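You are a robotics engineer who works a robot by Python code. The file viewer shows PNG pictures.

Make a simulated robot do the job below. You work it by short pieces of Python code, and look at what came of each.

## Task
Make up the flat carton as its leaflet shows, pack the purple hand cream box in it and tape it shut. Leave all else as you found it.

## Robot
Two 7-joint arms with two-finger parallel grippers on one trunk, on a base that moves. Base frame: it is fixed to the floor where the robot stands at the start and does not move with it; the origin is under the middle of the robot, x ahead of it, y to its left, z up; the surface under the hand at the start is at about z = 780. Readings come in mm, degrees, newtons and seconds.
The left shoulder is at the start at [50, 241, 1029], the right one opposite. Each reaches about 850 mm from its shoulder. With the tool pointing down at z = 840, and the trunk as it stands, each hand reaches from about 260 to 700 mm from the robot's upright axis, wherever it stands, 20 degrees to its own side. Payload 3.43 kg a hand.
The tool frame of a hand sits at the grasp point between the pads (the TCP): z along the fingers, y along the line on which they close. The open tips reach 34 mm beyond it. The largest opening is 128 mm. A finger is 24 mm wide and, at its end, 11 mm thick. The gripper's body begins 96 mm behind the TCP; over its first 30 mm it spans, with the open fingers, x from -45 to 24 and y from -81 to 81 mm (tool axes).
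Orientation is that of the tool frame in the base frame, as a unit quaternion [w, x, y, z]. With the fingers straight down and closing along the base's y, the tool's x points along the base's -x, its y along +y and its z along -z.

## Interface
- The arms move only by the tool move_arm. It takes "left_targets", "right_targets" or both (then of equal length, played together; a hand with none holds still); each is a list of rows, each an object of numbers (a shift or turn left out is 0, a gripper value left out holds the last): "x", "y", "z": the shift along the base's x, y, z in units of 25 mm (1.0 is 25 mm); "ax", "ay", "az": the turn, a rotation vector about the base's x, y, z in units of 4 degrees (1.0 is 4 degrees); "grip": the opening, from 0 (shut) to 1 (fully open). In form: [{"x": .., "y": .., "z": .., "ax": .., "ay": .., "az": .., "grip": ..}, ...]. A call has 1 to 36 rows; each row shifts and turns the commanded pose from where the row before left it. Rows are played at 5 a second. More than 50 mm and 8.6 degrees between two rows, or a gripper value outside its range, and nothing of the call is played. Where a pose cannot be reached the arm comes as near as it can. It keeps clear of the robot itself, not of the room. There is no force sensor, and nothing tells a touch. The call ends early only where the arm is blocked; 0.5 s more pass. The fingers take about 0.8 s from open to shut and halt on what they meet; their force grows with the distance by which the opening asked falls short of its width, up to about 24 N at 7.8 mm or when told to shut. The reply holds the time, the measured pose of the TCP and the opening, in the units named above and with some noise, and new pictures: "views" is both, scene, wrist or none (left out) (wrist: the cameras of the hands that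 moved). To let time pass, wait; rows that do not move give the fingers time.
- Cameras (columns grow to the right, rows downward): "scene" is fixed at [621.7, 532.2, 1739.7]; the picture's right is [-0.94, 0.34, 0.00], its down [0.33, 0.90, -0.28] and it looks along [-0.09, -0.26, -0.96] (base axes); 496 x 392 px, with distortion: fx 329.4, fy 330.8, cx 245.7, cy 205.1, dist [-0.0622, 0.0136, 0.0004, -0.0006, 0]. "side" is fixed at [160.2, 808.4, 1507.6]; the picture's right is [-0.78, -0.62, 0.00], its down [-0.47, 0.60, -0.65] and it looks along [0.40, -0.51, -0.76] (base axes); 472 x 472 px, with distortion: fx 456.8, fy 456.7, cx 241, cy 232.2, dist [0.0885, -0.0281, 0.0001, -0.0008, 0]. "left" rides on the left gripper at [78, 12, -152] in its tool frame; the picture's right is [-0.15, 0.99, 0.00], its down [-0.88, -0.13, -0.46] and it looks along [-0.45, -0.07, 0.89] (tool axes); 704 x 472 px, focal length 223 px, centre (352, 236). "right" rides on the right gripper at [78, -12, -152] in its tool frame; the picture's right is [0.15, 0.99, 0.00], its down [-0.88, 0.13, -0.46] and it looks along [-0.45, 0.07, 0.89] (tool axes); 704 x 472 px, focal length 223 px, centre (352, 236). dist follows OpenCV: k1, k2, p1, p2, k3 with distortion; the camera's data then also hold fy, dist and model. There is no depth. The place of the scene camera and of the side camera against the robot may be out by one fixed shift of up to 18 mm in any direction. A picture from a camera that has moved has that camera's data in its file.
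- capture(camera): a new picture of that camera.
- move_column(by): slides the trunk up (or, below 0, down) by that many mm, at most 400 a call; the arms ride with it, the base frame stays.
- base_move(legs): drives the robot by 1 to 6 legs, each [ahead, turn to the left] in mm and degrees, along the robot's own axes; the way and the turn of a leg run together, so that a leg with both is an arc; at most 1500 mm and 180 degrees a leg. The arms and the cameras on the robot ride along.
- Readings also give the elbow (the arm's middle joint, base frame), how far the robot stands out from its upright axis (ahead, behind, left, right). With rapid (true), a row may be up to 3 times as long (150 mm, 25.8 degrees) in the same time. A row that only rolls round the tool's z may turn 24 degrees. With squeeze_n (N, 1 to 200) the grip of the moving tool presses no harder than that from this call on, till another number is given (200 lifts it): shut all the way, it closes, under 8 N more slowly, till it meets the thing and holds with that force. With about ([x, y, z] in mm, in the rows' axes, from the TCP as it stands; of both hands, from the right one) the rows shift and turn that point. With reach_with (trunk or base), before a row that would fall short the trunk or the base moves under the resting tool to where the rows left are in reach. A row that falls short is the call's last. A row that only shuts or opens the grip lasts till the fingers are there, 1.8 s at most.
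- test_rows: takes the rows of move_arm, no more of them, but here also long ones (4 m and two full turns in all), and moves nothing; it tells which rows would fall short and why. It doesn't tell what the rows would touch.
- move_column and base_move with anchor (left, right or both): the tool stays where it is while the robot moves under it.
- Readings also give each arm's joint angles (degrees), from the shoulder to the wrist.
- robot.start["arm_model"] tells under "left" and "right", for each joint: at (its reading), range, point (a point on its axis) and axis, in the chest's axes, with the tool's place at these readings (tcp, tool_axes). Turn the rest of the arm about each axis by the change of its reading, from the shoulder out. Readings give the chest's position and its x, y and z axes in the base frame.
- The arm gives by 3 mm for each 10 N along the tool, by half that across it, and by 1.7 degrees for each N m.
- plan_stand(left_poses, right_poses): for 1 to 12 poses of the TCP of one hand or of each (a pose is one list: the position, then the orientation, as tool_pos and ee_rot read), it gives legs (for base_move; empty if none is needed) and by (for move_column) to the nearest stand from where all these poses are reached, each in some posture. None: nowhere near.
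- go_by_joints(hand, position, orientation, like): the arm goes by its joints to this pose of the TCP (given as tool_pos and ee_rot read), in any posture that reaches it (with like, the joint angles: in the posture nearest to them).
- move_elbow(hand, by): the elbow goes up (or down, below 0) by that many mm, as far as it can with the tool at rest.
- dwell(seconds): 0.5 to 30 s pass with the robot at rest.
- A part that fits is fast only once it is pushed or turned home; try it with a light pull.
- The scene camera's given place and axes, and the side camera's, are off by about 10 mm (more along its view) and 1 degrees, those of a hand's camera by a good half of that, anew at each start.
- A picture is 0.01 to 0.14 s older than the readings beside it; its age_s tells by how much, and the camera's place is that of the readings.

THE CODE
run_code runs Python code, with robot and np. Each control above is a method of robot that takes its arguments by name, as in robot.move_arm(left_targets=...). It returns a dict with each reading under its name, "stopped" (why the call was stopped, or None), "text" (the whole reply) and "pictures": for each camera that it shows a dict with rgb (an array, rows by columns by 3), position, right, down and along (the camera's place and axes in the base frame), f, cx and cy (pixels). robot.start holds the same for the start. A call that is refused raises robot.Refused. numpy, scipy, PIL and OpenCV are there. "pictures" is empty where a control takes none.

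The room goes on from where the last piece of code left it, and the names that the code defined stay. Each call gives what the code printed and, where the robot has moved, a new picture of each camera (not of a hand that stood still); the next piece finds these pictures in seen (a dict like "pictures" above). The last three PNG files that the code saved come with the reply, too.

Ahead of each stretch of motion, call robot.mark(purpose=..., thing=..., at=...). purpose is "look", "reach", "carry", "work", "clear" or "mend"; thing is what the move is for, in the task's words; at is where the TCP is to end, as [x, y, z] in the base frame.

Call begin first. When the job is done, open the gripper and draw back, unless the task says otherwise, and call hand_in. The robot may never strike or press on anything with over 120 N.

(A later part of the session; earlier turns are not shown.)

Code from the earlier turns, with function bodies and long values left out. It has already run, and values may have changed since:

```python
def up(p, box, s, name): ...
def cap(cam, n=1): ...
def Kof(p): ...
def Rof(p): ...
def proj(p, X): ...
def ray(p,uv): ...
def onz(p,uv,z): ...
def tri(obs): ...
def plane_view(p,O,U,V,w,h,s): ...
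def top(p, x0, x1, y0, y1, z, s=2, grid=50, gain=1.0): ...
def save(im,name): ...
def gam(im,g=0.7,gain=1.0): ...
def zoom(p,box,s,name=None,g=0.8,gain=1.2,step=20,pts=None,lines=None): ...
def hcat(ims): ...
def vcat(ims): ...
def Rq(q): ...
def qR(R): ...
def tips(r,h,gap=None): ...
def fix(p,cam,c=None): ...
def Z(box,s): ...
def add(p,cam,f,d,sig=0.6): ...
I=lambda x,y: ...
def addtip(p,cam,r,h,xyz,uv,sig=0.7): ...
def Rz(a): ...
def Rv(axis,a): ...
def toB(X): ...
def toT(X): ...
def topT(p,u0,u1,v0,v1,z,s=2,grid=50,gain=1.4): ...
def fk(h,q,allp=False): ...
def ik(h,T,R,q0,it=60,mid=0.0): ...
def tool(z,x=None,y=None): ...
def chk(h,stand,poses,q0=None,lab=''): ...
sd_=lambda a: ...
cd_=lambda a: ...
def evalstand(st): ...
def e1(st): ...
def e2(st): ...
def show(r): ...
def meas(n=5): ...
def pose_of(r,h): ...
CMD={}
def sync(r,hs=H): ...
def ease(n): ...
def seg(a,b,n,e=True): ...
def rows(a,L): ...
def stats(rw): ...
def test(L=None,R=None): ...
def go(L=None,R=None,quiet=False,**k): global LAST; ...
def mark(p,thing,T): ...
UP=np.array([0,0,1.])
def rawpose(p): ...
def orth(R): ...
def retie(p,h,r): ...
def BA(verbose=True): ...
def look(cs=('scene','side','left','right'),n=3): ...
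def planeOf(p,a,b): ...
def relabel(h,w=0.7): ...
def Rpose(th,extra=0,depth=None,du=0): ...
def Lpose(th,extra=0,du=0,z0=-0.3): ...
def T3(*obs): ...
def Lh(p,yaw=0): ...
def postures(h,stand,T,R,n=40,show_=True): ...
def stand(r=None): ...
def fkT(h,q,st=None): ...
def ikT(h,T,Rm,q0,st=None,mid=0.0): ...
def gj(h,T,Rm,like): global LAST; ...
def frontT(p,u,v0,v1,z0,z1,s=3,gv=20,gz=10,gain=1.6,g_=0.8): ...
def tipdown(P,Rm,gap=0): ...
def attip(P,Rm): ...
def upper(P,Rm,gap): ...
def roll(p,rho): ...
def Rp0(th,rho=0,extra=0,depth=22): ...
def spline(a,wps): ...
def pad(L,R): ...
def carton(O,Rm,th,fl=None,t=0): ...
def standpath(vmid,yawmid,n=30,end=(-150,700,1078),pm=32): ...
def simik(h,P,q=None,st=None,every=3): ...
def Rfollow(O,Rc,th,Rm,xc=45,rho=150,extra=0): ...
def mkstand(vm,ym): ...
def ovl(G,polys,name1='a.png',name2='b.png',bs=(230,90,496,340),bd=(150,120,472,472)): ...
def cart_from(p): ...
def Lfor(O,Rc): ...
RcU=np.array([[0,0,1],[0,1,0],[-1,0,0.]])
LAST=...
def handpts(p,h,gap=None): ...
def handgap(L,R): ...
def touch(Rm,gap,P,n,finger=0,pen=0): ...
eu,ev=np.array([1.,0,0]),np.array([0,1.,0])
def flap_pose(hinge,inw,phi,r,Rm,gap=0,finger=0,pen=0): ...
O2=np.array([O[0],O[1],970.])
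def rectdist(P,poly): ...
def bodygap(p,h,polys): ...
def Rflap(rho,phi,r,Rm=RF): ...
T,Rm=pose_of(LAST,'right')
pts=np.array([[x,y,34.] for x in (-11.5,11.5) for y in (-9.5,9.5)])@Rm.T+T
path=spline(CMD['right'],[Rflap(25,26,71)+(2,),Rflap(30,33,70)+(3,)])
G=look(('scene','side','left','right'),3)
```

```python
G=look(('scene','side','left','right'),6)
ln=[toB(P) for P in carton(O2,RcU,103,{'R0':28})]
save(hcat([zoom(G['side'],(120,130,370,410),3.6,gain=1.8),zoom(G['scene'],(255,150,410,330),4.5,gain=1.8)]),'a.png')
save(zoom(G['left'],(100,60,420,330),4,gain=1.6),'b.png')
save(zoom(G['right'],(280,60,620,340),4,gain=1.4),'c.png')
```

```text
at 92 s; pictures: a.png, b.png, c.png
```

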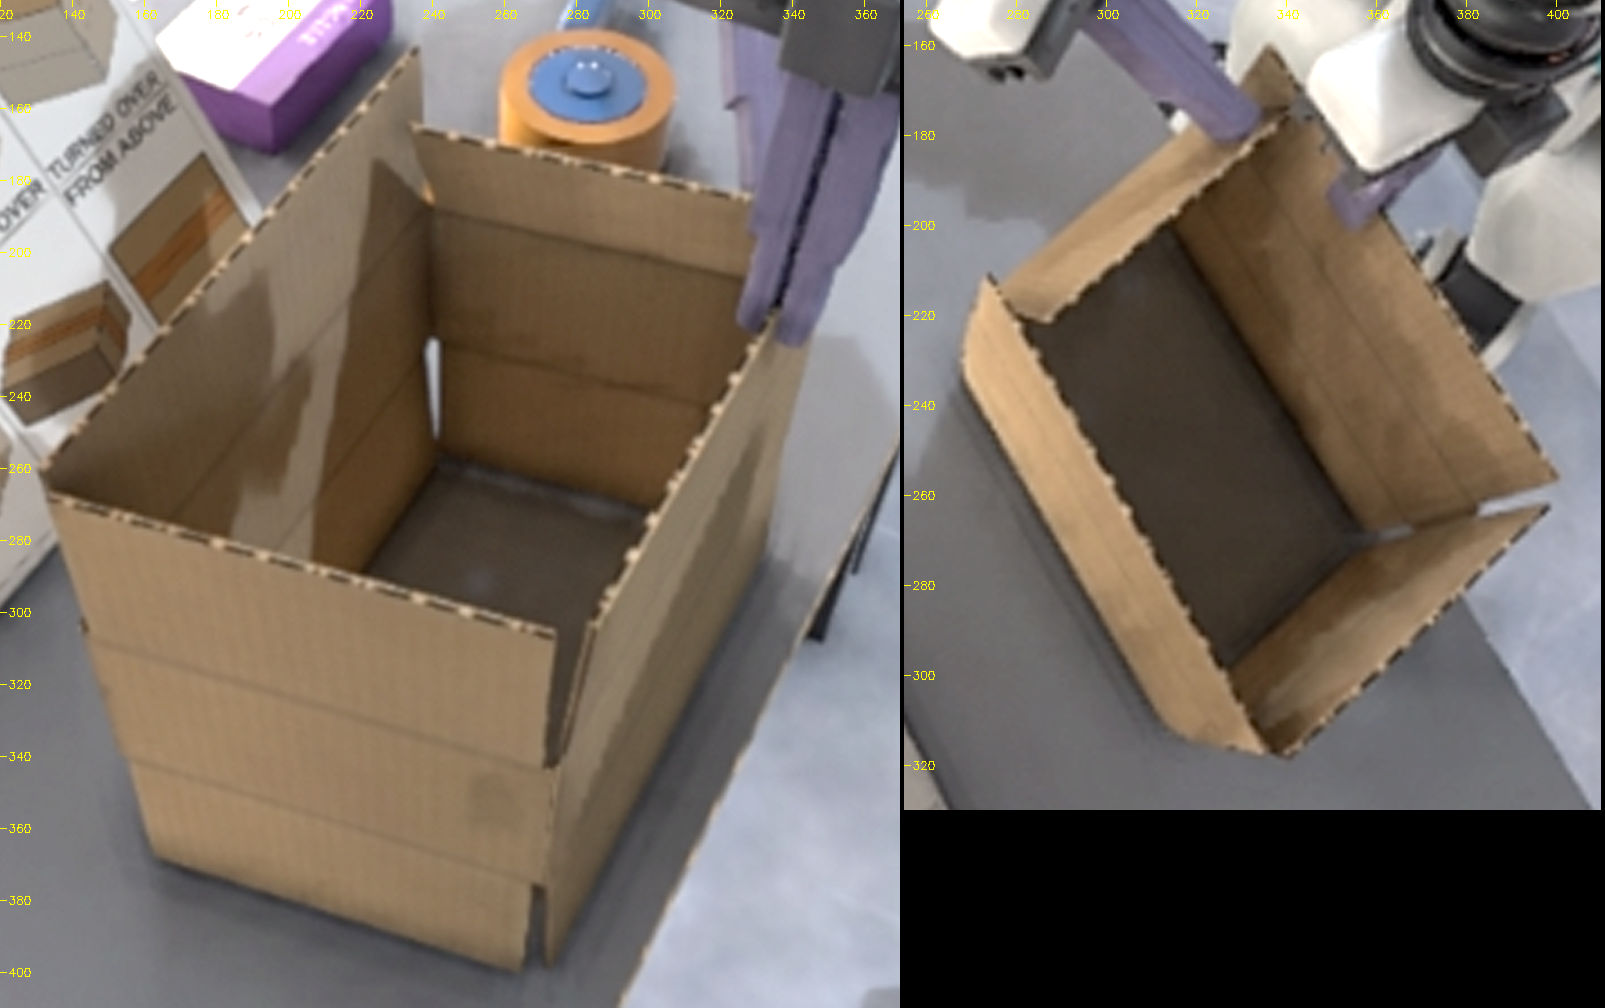

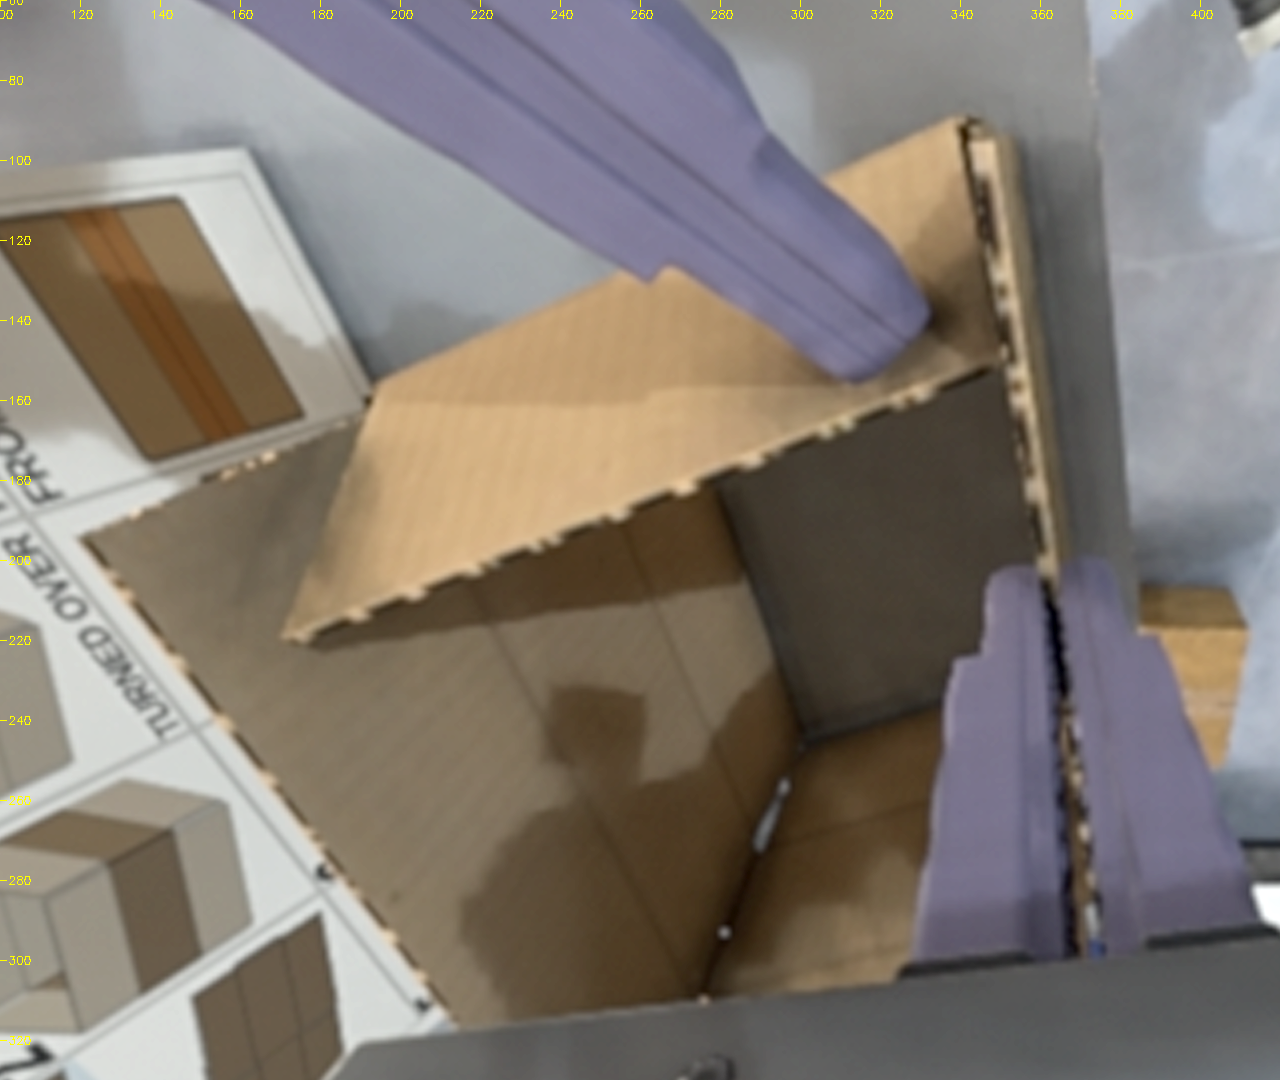

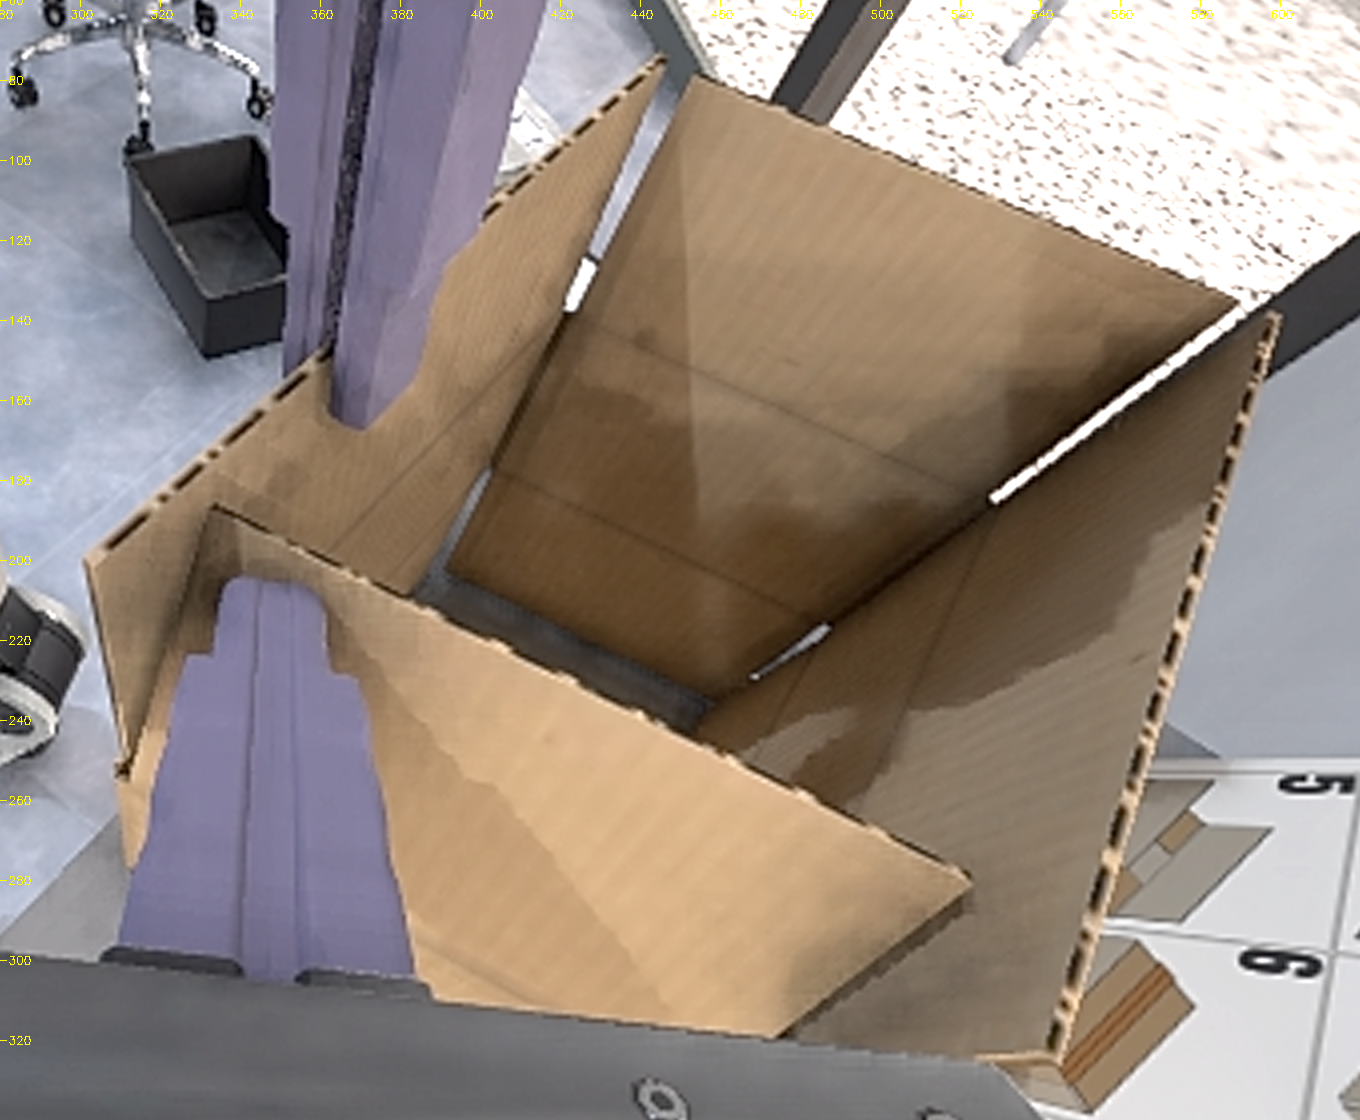

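```python
T,Rm,g=CMD['left']; print(np.round(Rm,3))
Pp=T+Rm[:,2]*24
Rn=Rv(ev,-2.5)@Rm; print(np.round(Rn[:,2],3))
L1=(Pp+[-6,1,0.5]-Rn[:,2]*24,Rn,0.0)
pl=seg(CMD['left'],L1,4)
pr=seg(CMD['right'],Rflap(29,39,69),6)
pl=pl+[pl[-1]]*2
print(handgap(pl,pr),L1[0])
mark('work','short flap of the carton',pr[-1][0])
r=go(pl,pr)
G=look(('scene','side','left','right'),3)
ovl(G,carton(O2,RcU,92,{'R0':38,'N0':-5}))
```

```text
[[ 0.  -1.   0. ]
 [-1.   0.   0.1]
 [-0.1 -0.  -1. ]]
[ 0.1  0.1 -1. ]
[45 46 46 46 45 44] [  26.6  613.7 1077.4]
t 93.7 stopped None
left T [  28.1  615.2 1078.1] z [0.06, 0.08, -0.99] x [0.02, -1.0, -0.08] gap 2.5 q [ 136    1 -110   98  -50   73  -30] el [-152.4  830.8 1399.6]
right T [  77.2  537.6 1049.1] z [-0.44, 0.67, -0.6] x [-0.33, 0.5, 0.8] gap 0.0 q [ 94  69 -92 116 -41  62 -66] el [  60.   103.9 1188.5]
base [-308.8  516.9 1179.5] hd 22.9
left meas-cmd [1.5 1.6 0.7] [ 0.4 -0.6  0.6] gap 2.5
right meas-cmd [-2.7 -0.5  1.8] [ 0.1 -0.1  0.6] gap 0.0
at 94 s; pictures: scene, right, left, side, a.png, b.png
```

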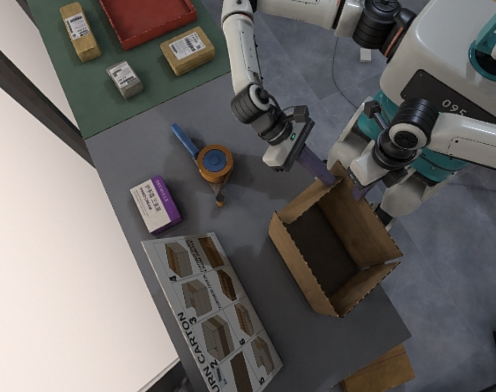

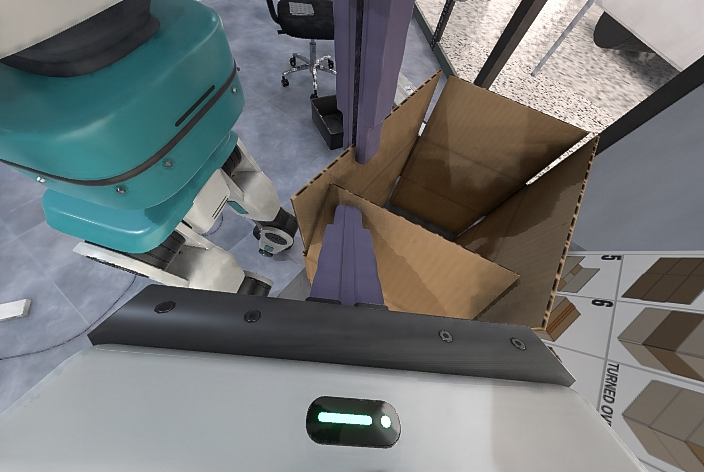

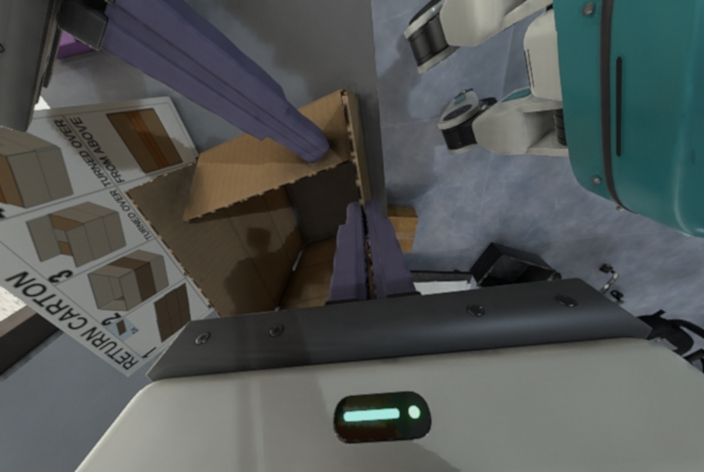

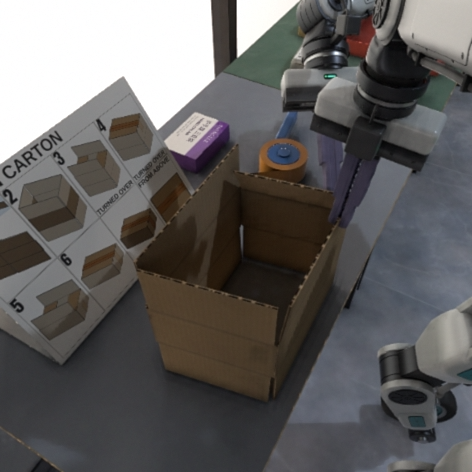

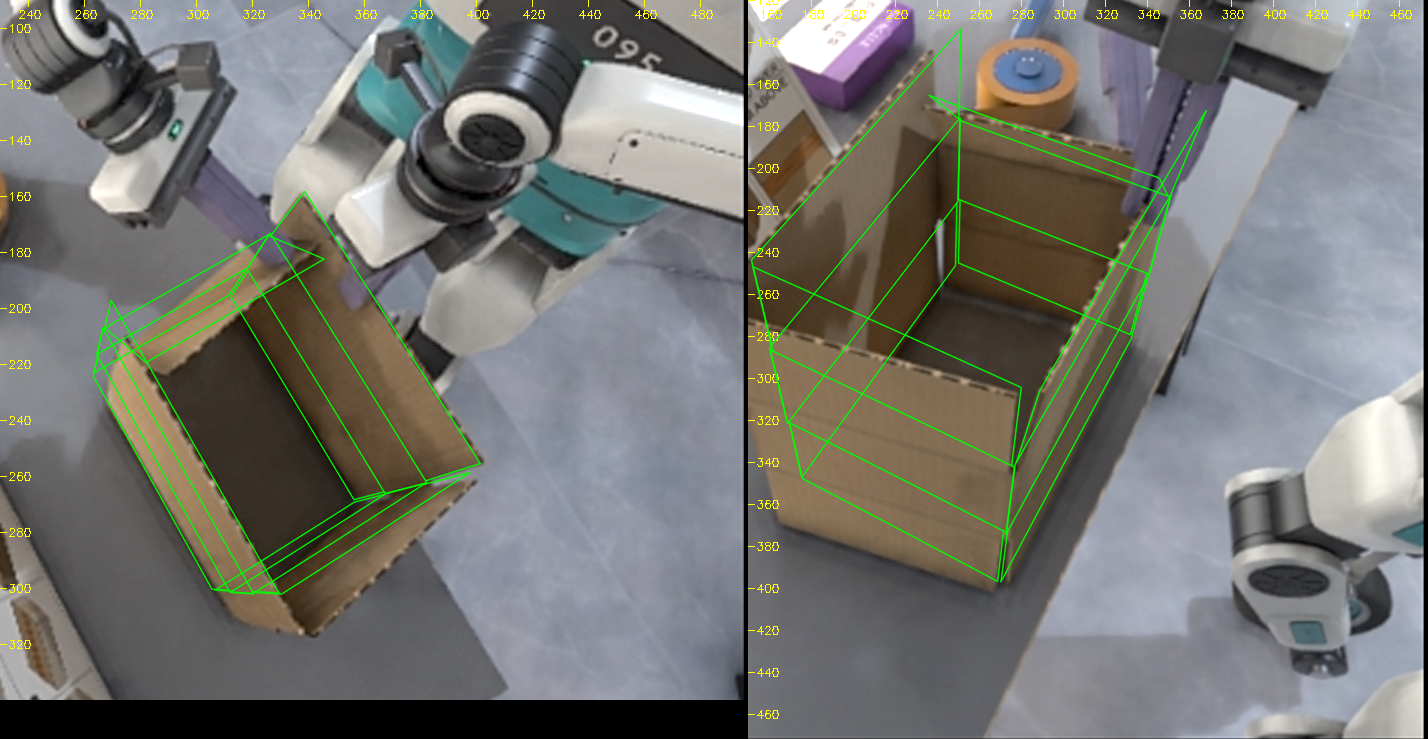

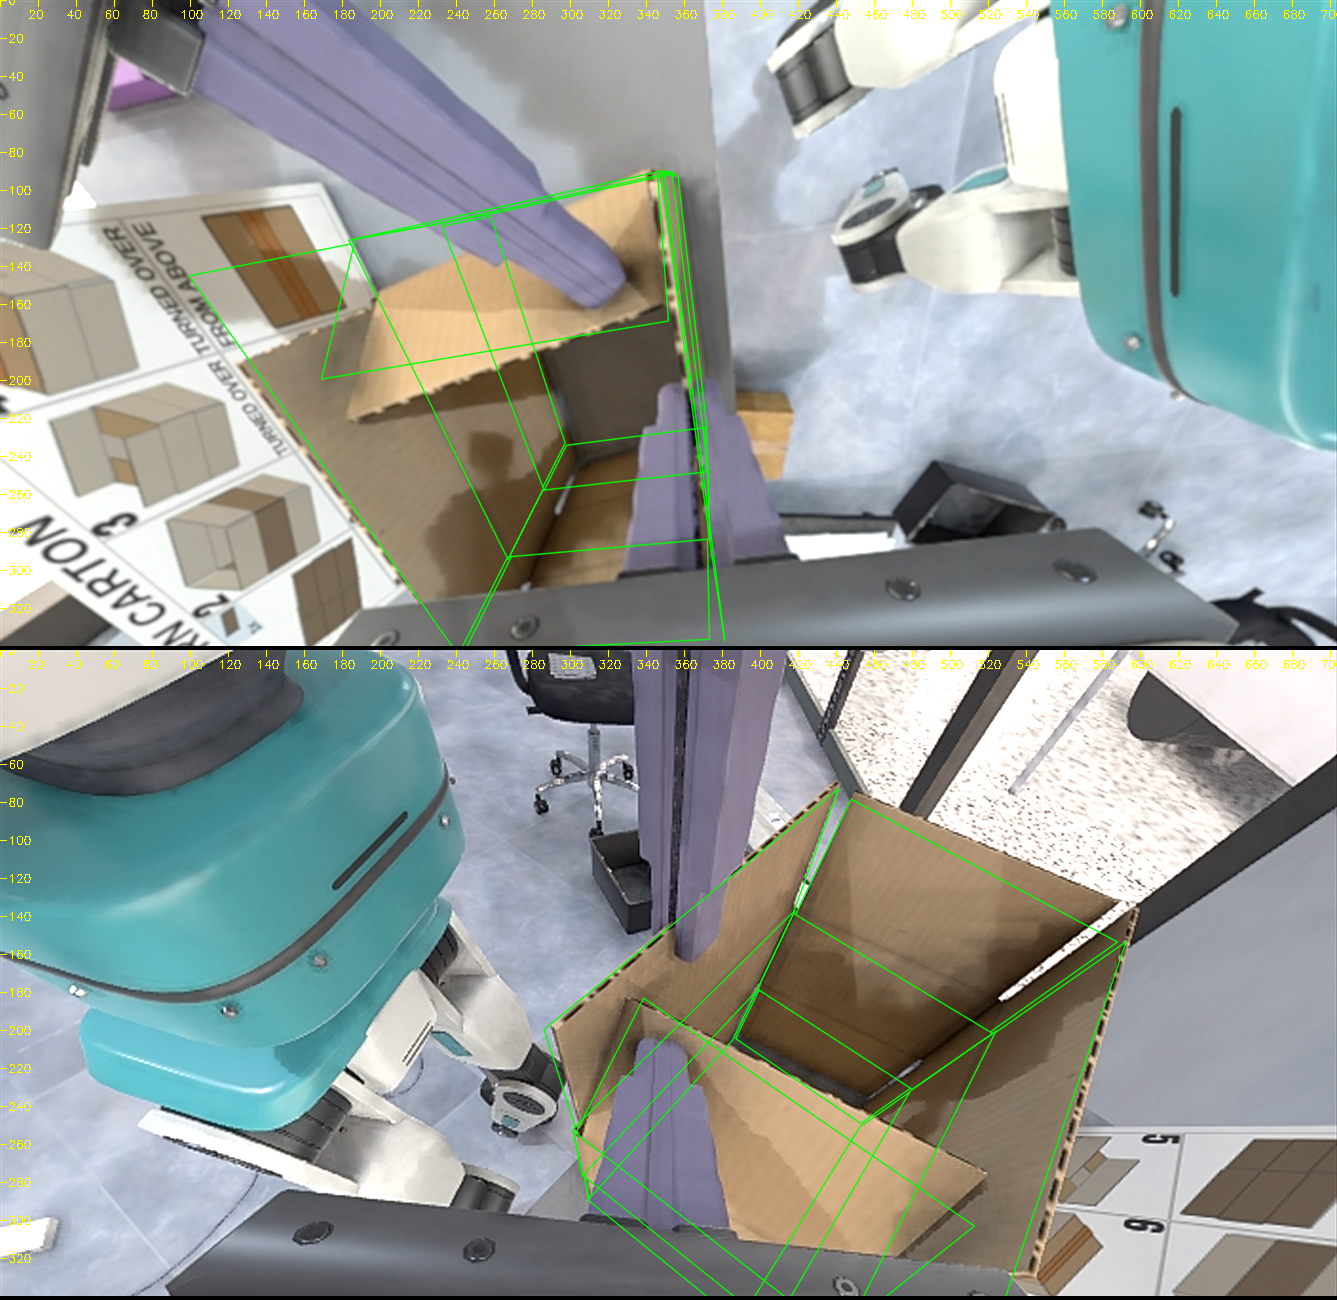

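```python
def rigid(p,c,Rr,d=(0,0,0)): return (np.array(c,float)+Rr@(p[0]-c)+d,Rr@p[1],p[2])
piv=np.array([34,613,780.]); Rt=Rv(ev,-1.8)
L1=rigid(CMD['left'],piv,Rt,(0,1,0.5)); print(L1[0])
R1=rigid(Rflap(30,41,69),piv,Rt); R2=rigid(Rflap(34,52,68),piv,Rt); print(R1[0],R2[0])
pl=seg(CMD['left'],L1,3); pr=spline(CMD['right'],[R1+(3,),R2+(4,)])
pl=pl+[pl[-1]]*4
print(handgap(pl,pr))
mark('work','short flap of the carton',pr[-1][0])
r=go(pl,pr)
G=look(('scene','side','left','right'),3)
ovl(G,carton(O2+[-6,0,0],Rt@RcU,92,{'R0':50,'N0':-5}))
```

```text
[  17.3  614.7 1077.5]
[  72.5  539.9 1047.5] [  76.8  548.6 1039.6]
[44 44 44 43 43 42 42]
t 95.6 stopped None
left T [  20.6  615.9 1077.3] z [0.1, 0.09, -0.99] x [0.02, -1.0, -0.08] gap 2.7 q [ 138    2 -110  102  -51   71  -27] el [-160.5  833.4 1403.9]
right T [  74.3  547.5 1041.2] z [-0.43, 0.66, -0.62] x [-0.35, 0.51, 0.79] gap 0.0 q [ 94  68 -93 117 -44  60 -64] el [  61.7  111.2 1186.4]
base [-308.8  516.9 1179.5] hd 22.9
left meas-cmd [ 3.3  1.2 -0.2] [ 0.5 -0.9  0.7] gap 2.7
right meas-cmd [-2.4 -1.2  1.6] [-0.4  0.4  0.5] gap 0.0
at 96 s; pictures: scene, right, left, side, a.png, b.png
```

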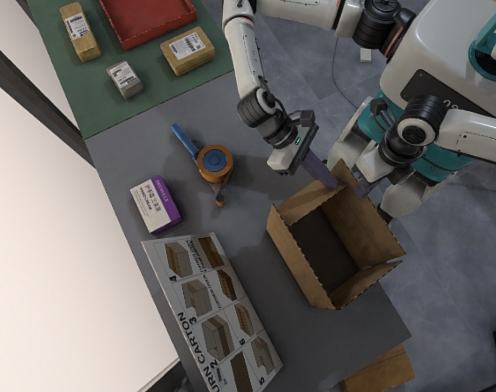

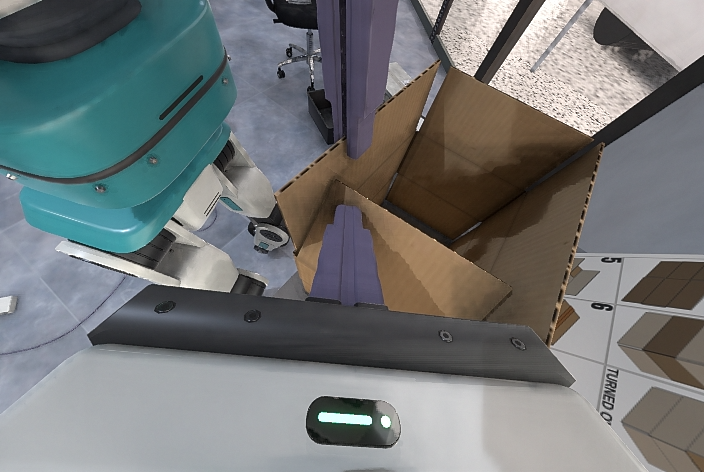

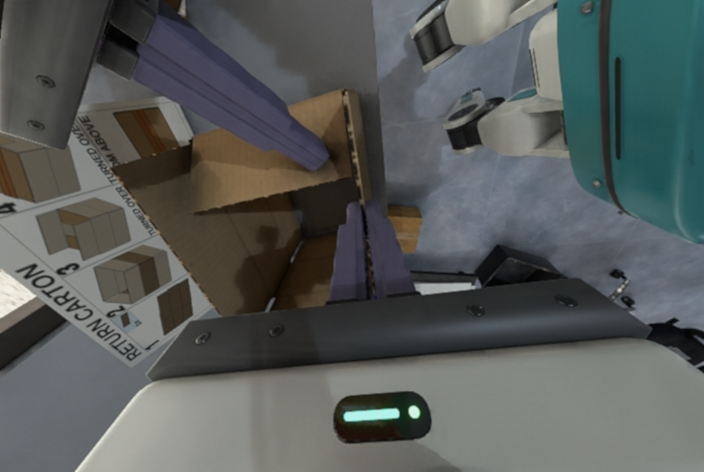

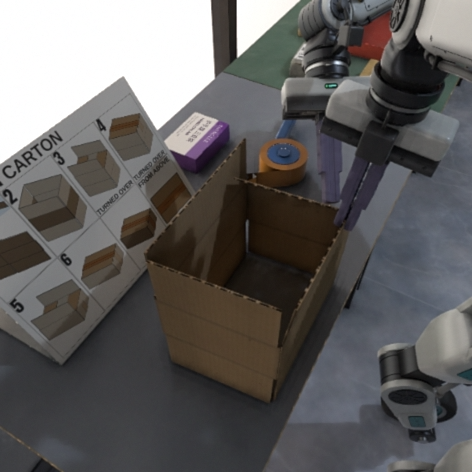

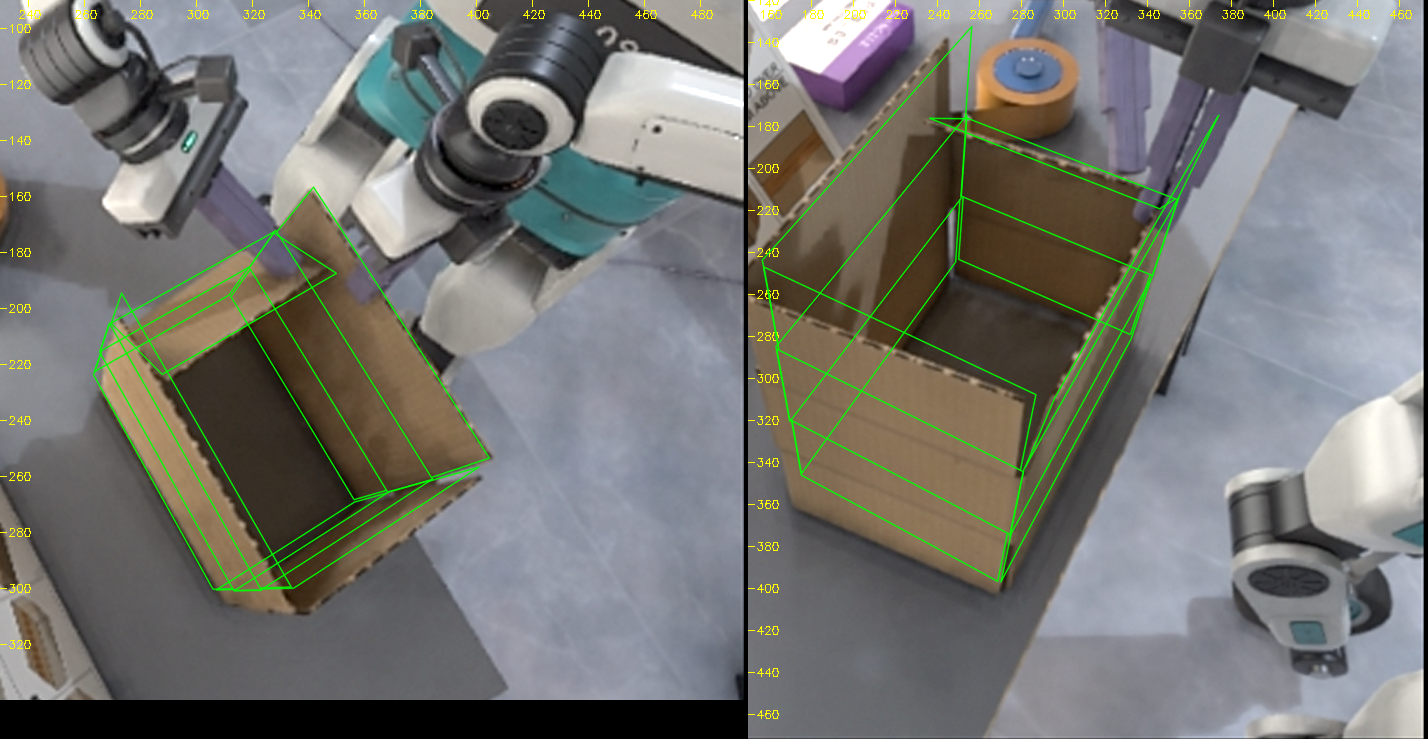

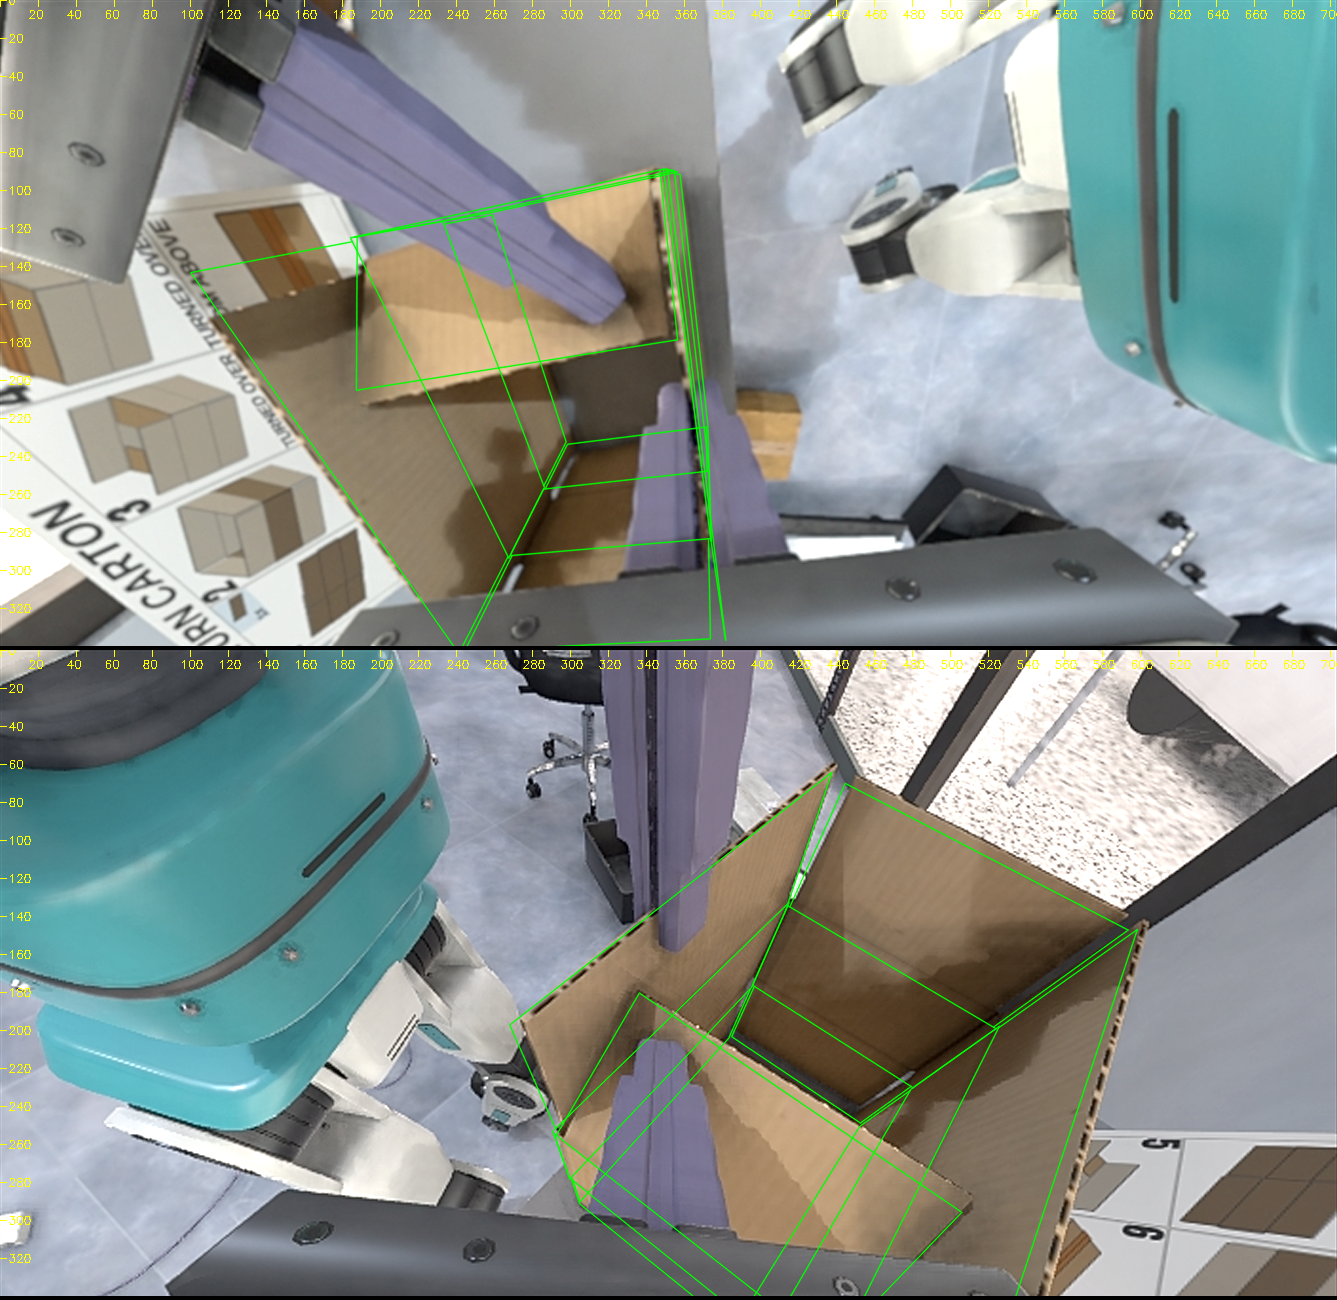

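```python
Oa=np.array([34.,525,970])
def Rfl(rho,phi,r,Rm): return flap_pose(Oa+[rho,0,-2],ev,phi,r,Rm)
RS=tool([0,cd_(50),-sd_(50)],x=UP)
Rm1=seg((np.zeros(3),CMD['right'][1],0),(np.zeros(3),RS,0),4,False)
w=[Rfl(44,66,67,Rm1[0][1])+(3,),Rfl(75,80,64,Rm1[1][1])+(3,),Rfl(125,90,60,RS)+(5,)]
pr=spline(CMD['right'],w)
L1=rigid(CMD['left'],piv,Rv(ev,1.3),(0,0,-0.8))
pl=[CMD['left']]*5+seg(CMD['left'],L1,6)
for p in pr: print(np.round(p[0],1))
print(handgap(pl,pr),L1[0]); print(test(pl,pr))
```

```text
[  79.5  551.6 1036.2]
[  83.5  555.7 1031.3]
[  88.6  558.8 1026.4]
[  96.2  560.7 1021.5]
[ 106.2  562.1 1016.5]
[ 116.   562.8 1012.8]
[ 125.6  562.9 1010.5]
[ 135.9  563.  1008.4]
[ 145.7  563.1 1006.7]
[ 153.8  563.1 1005.3]
[ 159.   563.1 1004.4]
[42 45 51 60 63 60 57 52 49 46 46] [  24.   614.7 1077. ]
left 11 max 1 mm 0.3 deg
right 11 max 11 mm 4.2 deg
every row is in reach
True
at 96 s; pictures: scene, side
```

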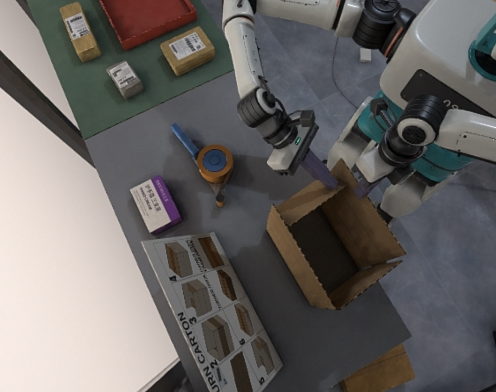

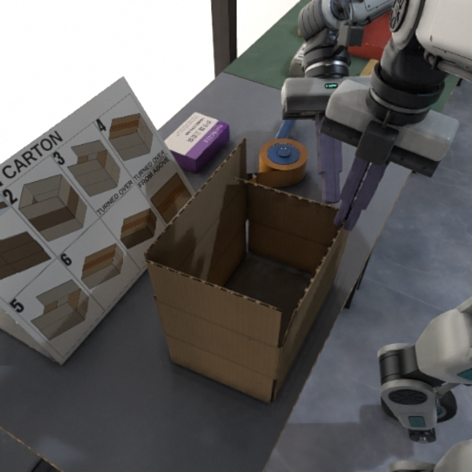

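```python
mark('work','short flap of the carton',pr[-1][0])
r=go(pl,pr)
G=look(('scene','side','left','right'),3)
ovl(G,carton(Oa,RcU,90,{'R0':90,'N0':-5}))
```

```text
t 98.2 stopped None
left T [  26.7  614.2 1078.5] z [0.08, 0.08, -0.99] x [0.01, -1.0, -0.08] gap 2.7 q [ 137    2 -110  100  -50   72  -29] el [-153.2  834.  1398.5]
right T [ 154.6  563.9 1009. ] z [-0.0, 0.64, -0.77] x [-0.0, 0.77, 0.64] gap 0.0 q [ 104   64 -104  120  -74   47  -17] el [  70.1  123.8 1210.3]
base [-308.8  516.9 1177.5] hd 22.9
left meas-cmd [ 2.6 -0.4  1.5] [ 0.1 -1.   0.3] gap 2.7
right meas-cmd [-4.4  0.8  4.6] [-0.   0.2  0.2] gap 0.0
at 98 s; pictures: scene, right, left, side, a.png, b.png
```

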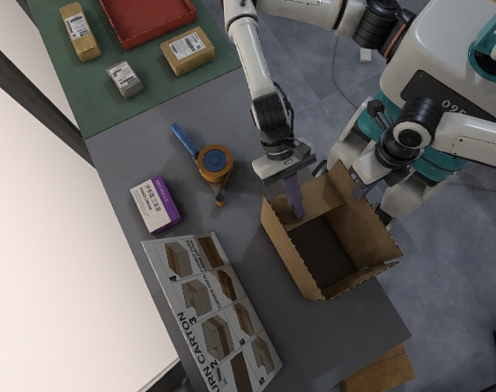

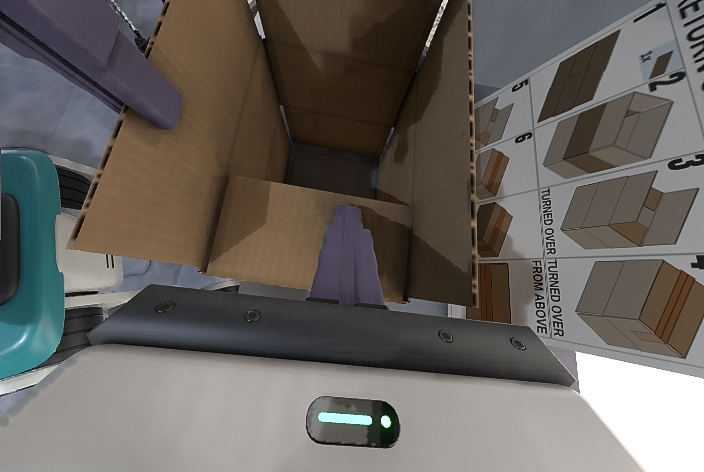

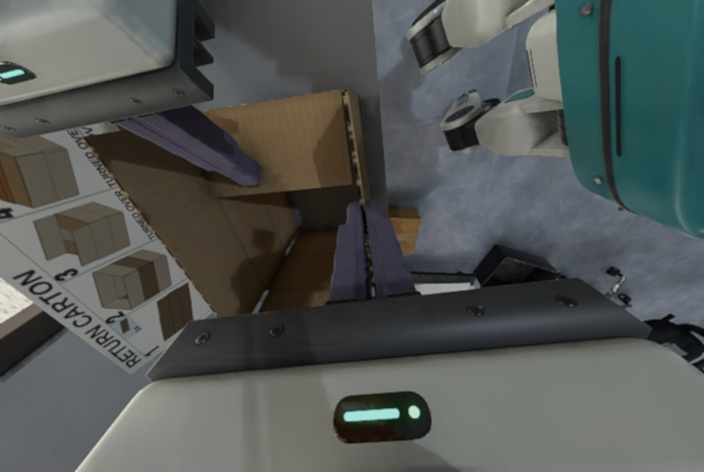

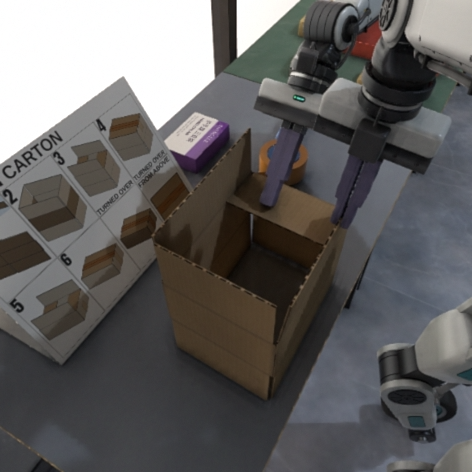

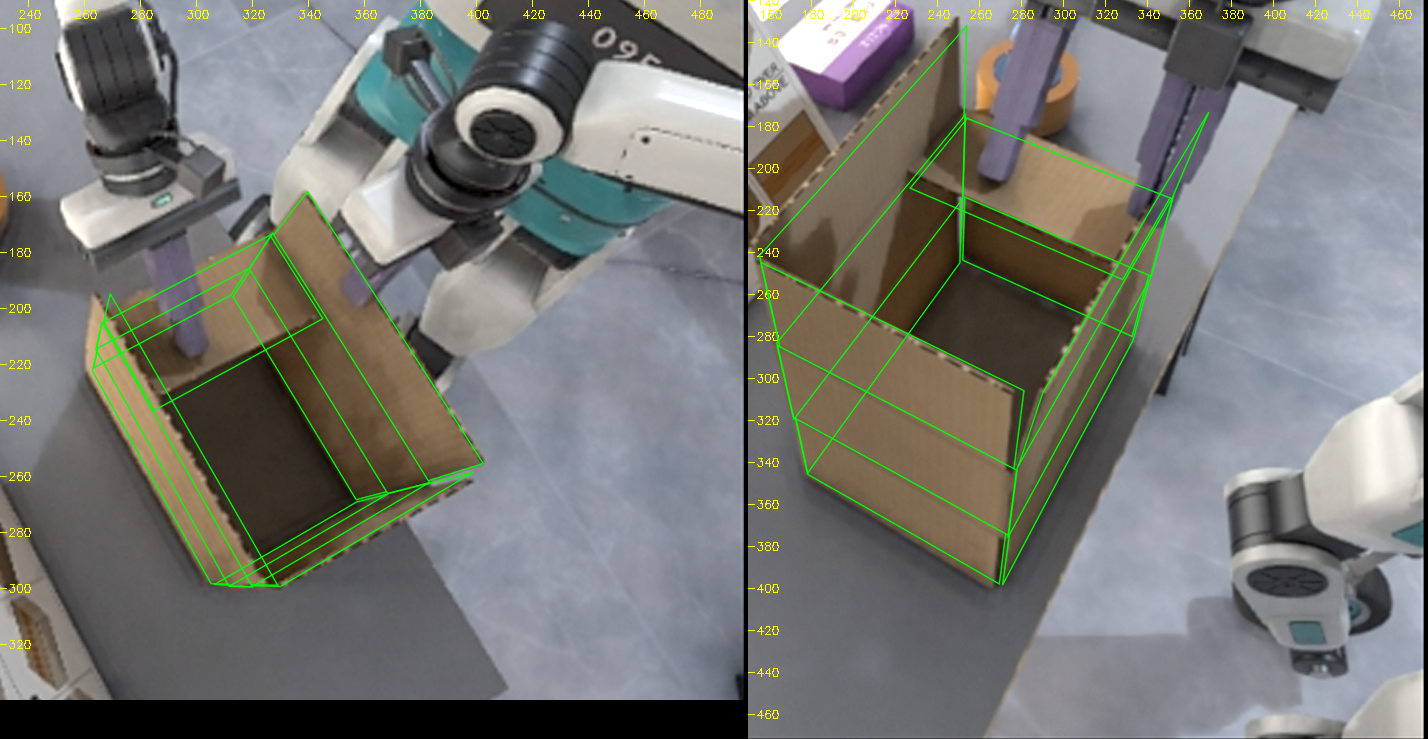

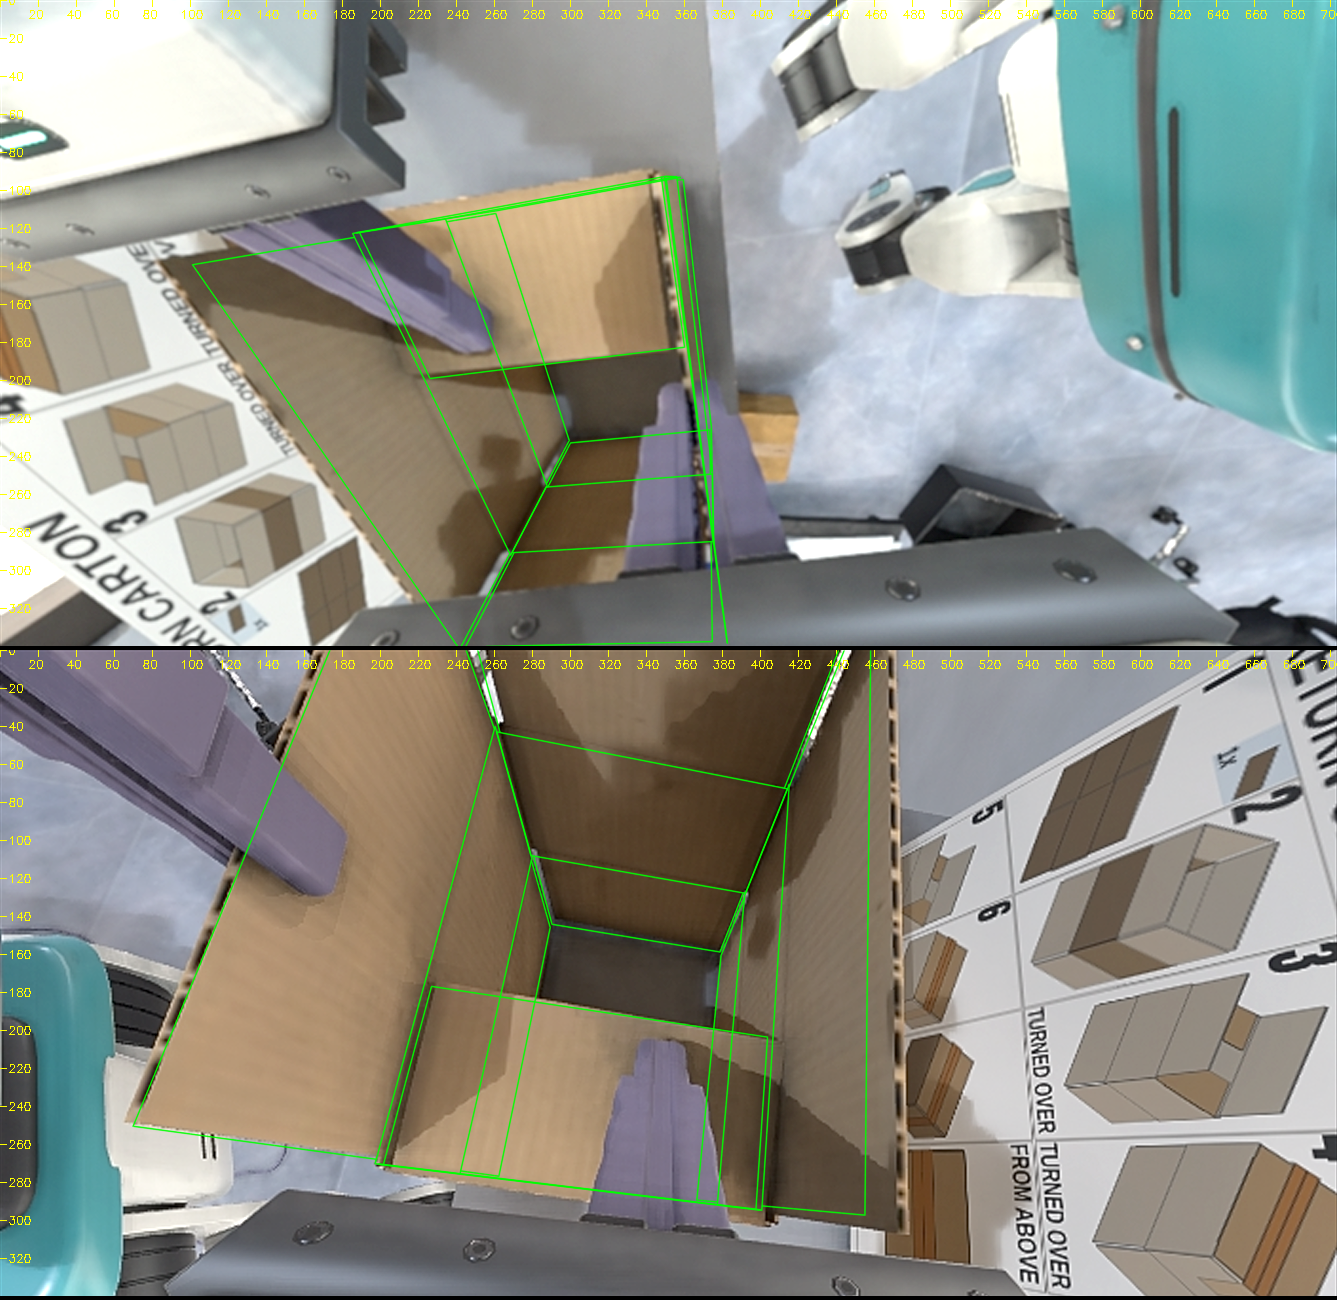

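```python
pr=spline(CMD['right'],[Rfl(119,93,62,RS)+(2,),Rfl(119,110,66,RS)+(4,)])
for p in pr: print(np.round(p[0],1))
print(handgap(None,pr))
mark('work','short flap of the carton',pr[-1][0])
r=go(None,pr)
G=look(('scene','side','left','right'),3)
ovl(G,carton(Oa,RcU,90,{'R0':108,'N0':-5}))
```

```text
[ 155.6  564.3 1003.4]
[ 153.   565.6 1001.6]
[153.  566.8 998. ]
[153.  568.  992.5]
[153.  569.  987.1]
[153.  569.6 983.6]
[42 40 38 38 38 39]
t 99.7 stopped None
left T [  23.2  614.6 1078.8] z [0.07, 0.08, -0.99] x [0.01, -1.0, -0.08] gap 2.7 q [ 136    2 -109  100  -50   73  -30] el [-152.9  834.9 1399.5]
right T [150.6 569.9 987. ] z [0.0, 0.64, -0.77] x [-0.0, 0.77, 0.64] gap 0.0 q [ 101   63 -105  120  -78   44  -15] el [  74.3  129.  1200.8]
base [-308.8  516.9 1177.5] hd 22.9
left meas-cmd [-0.8 -0.1  1.8] [ 0.1 -0.3  0.2] gap 2.7
right meas-cmd [-2.4  0.3  3.4] [ 0.  -0.2  0. ] gap 0.0
at 100 s; pictures: scene, right, side, a.png, b.png
```

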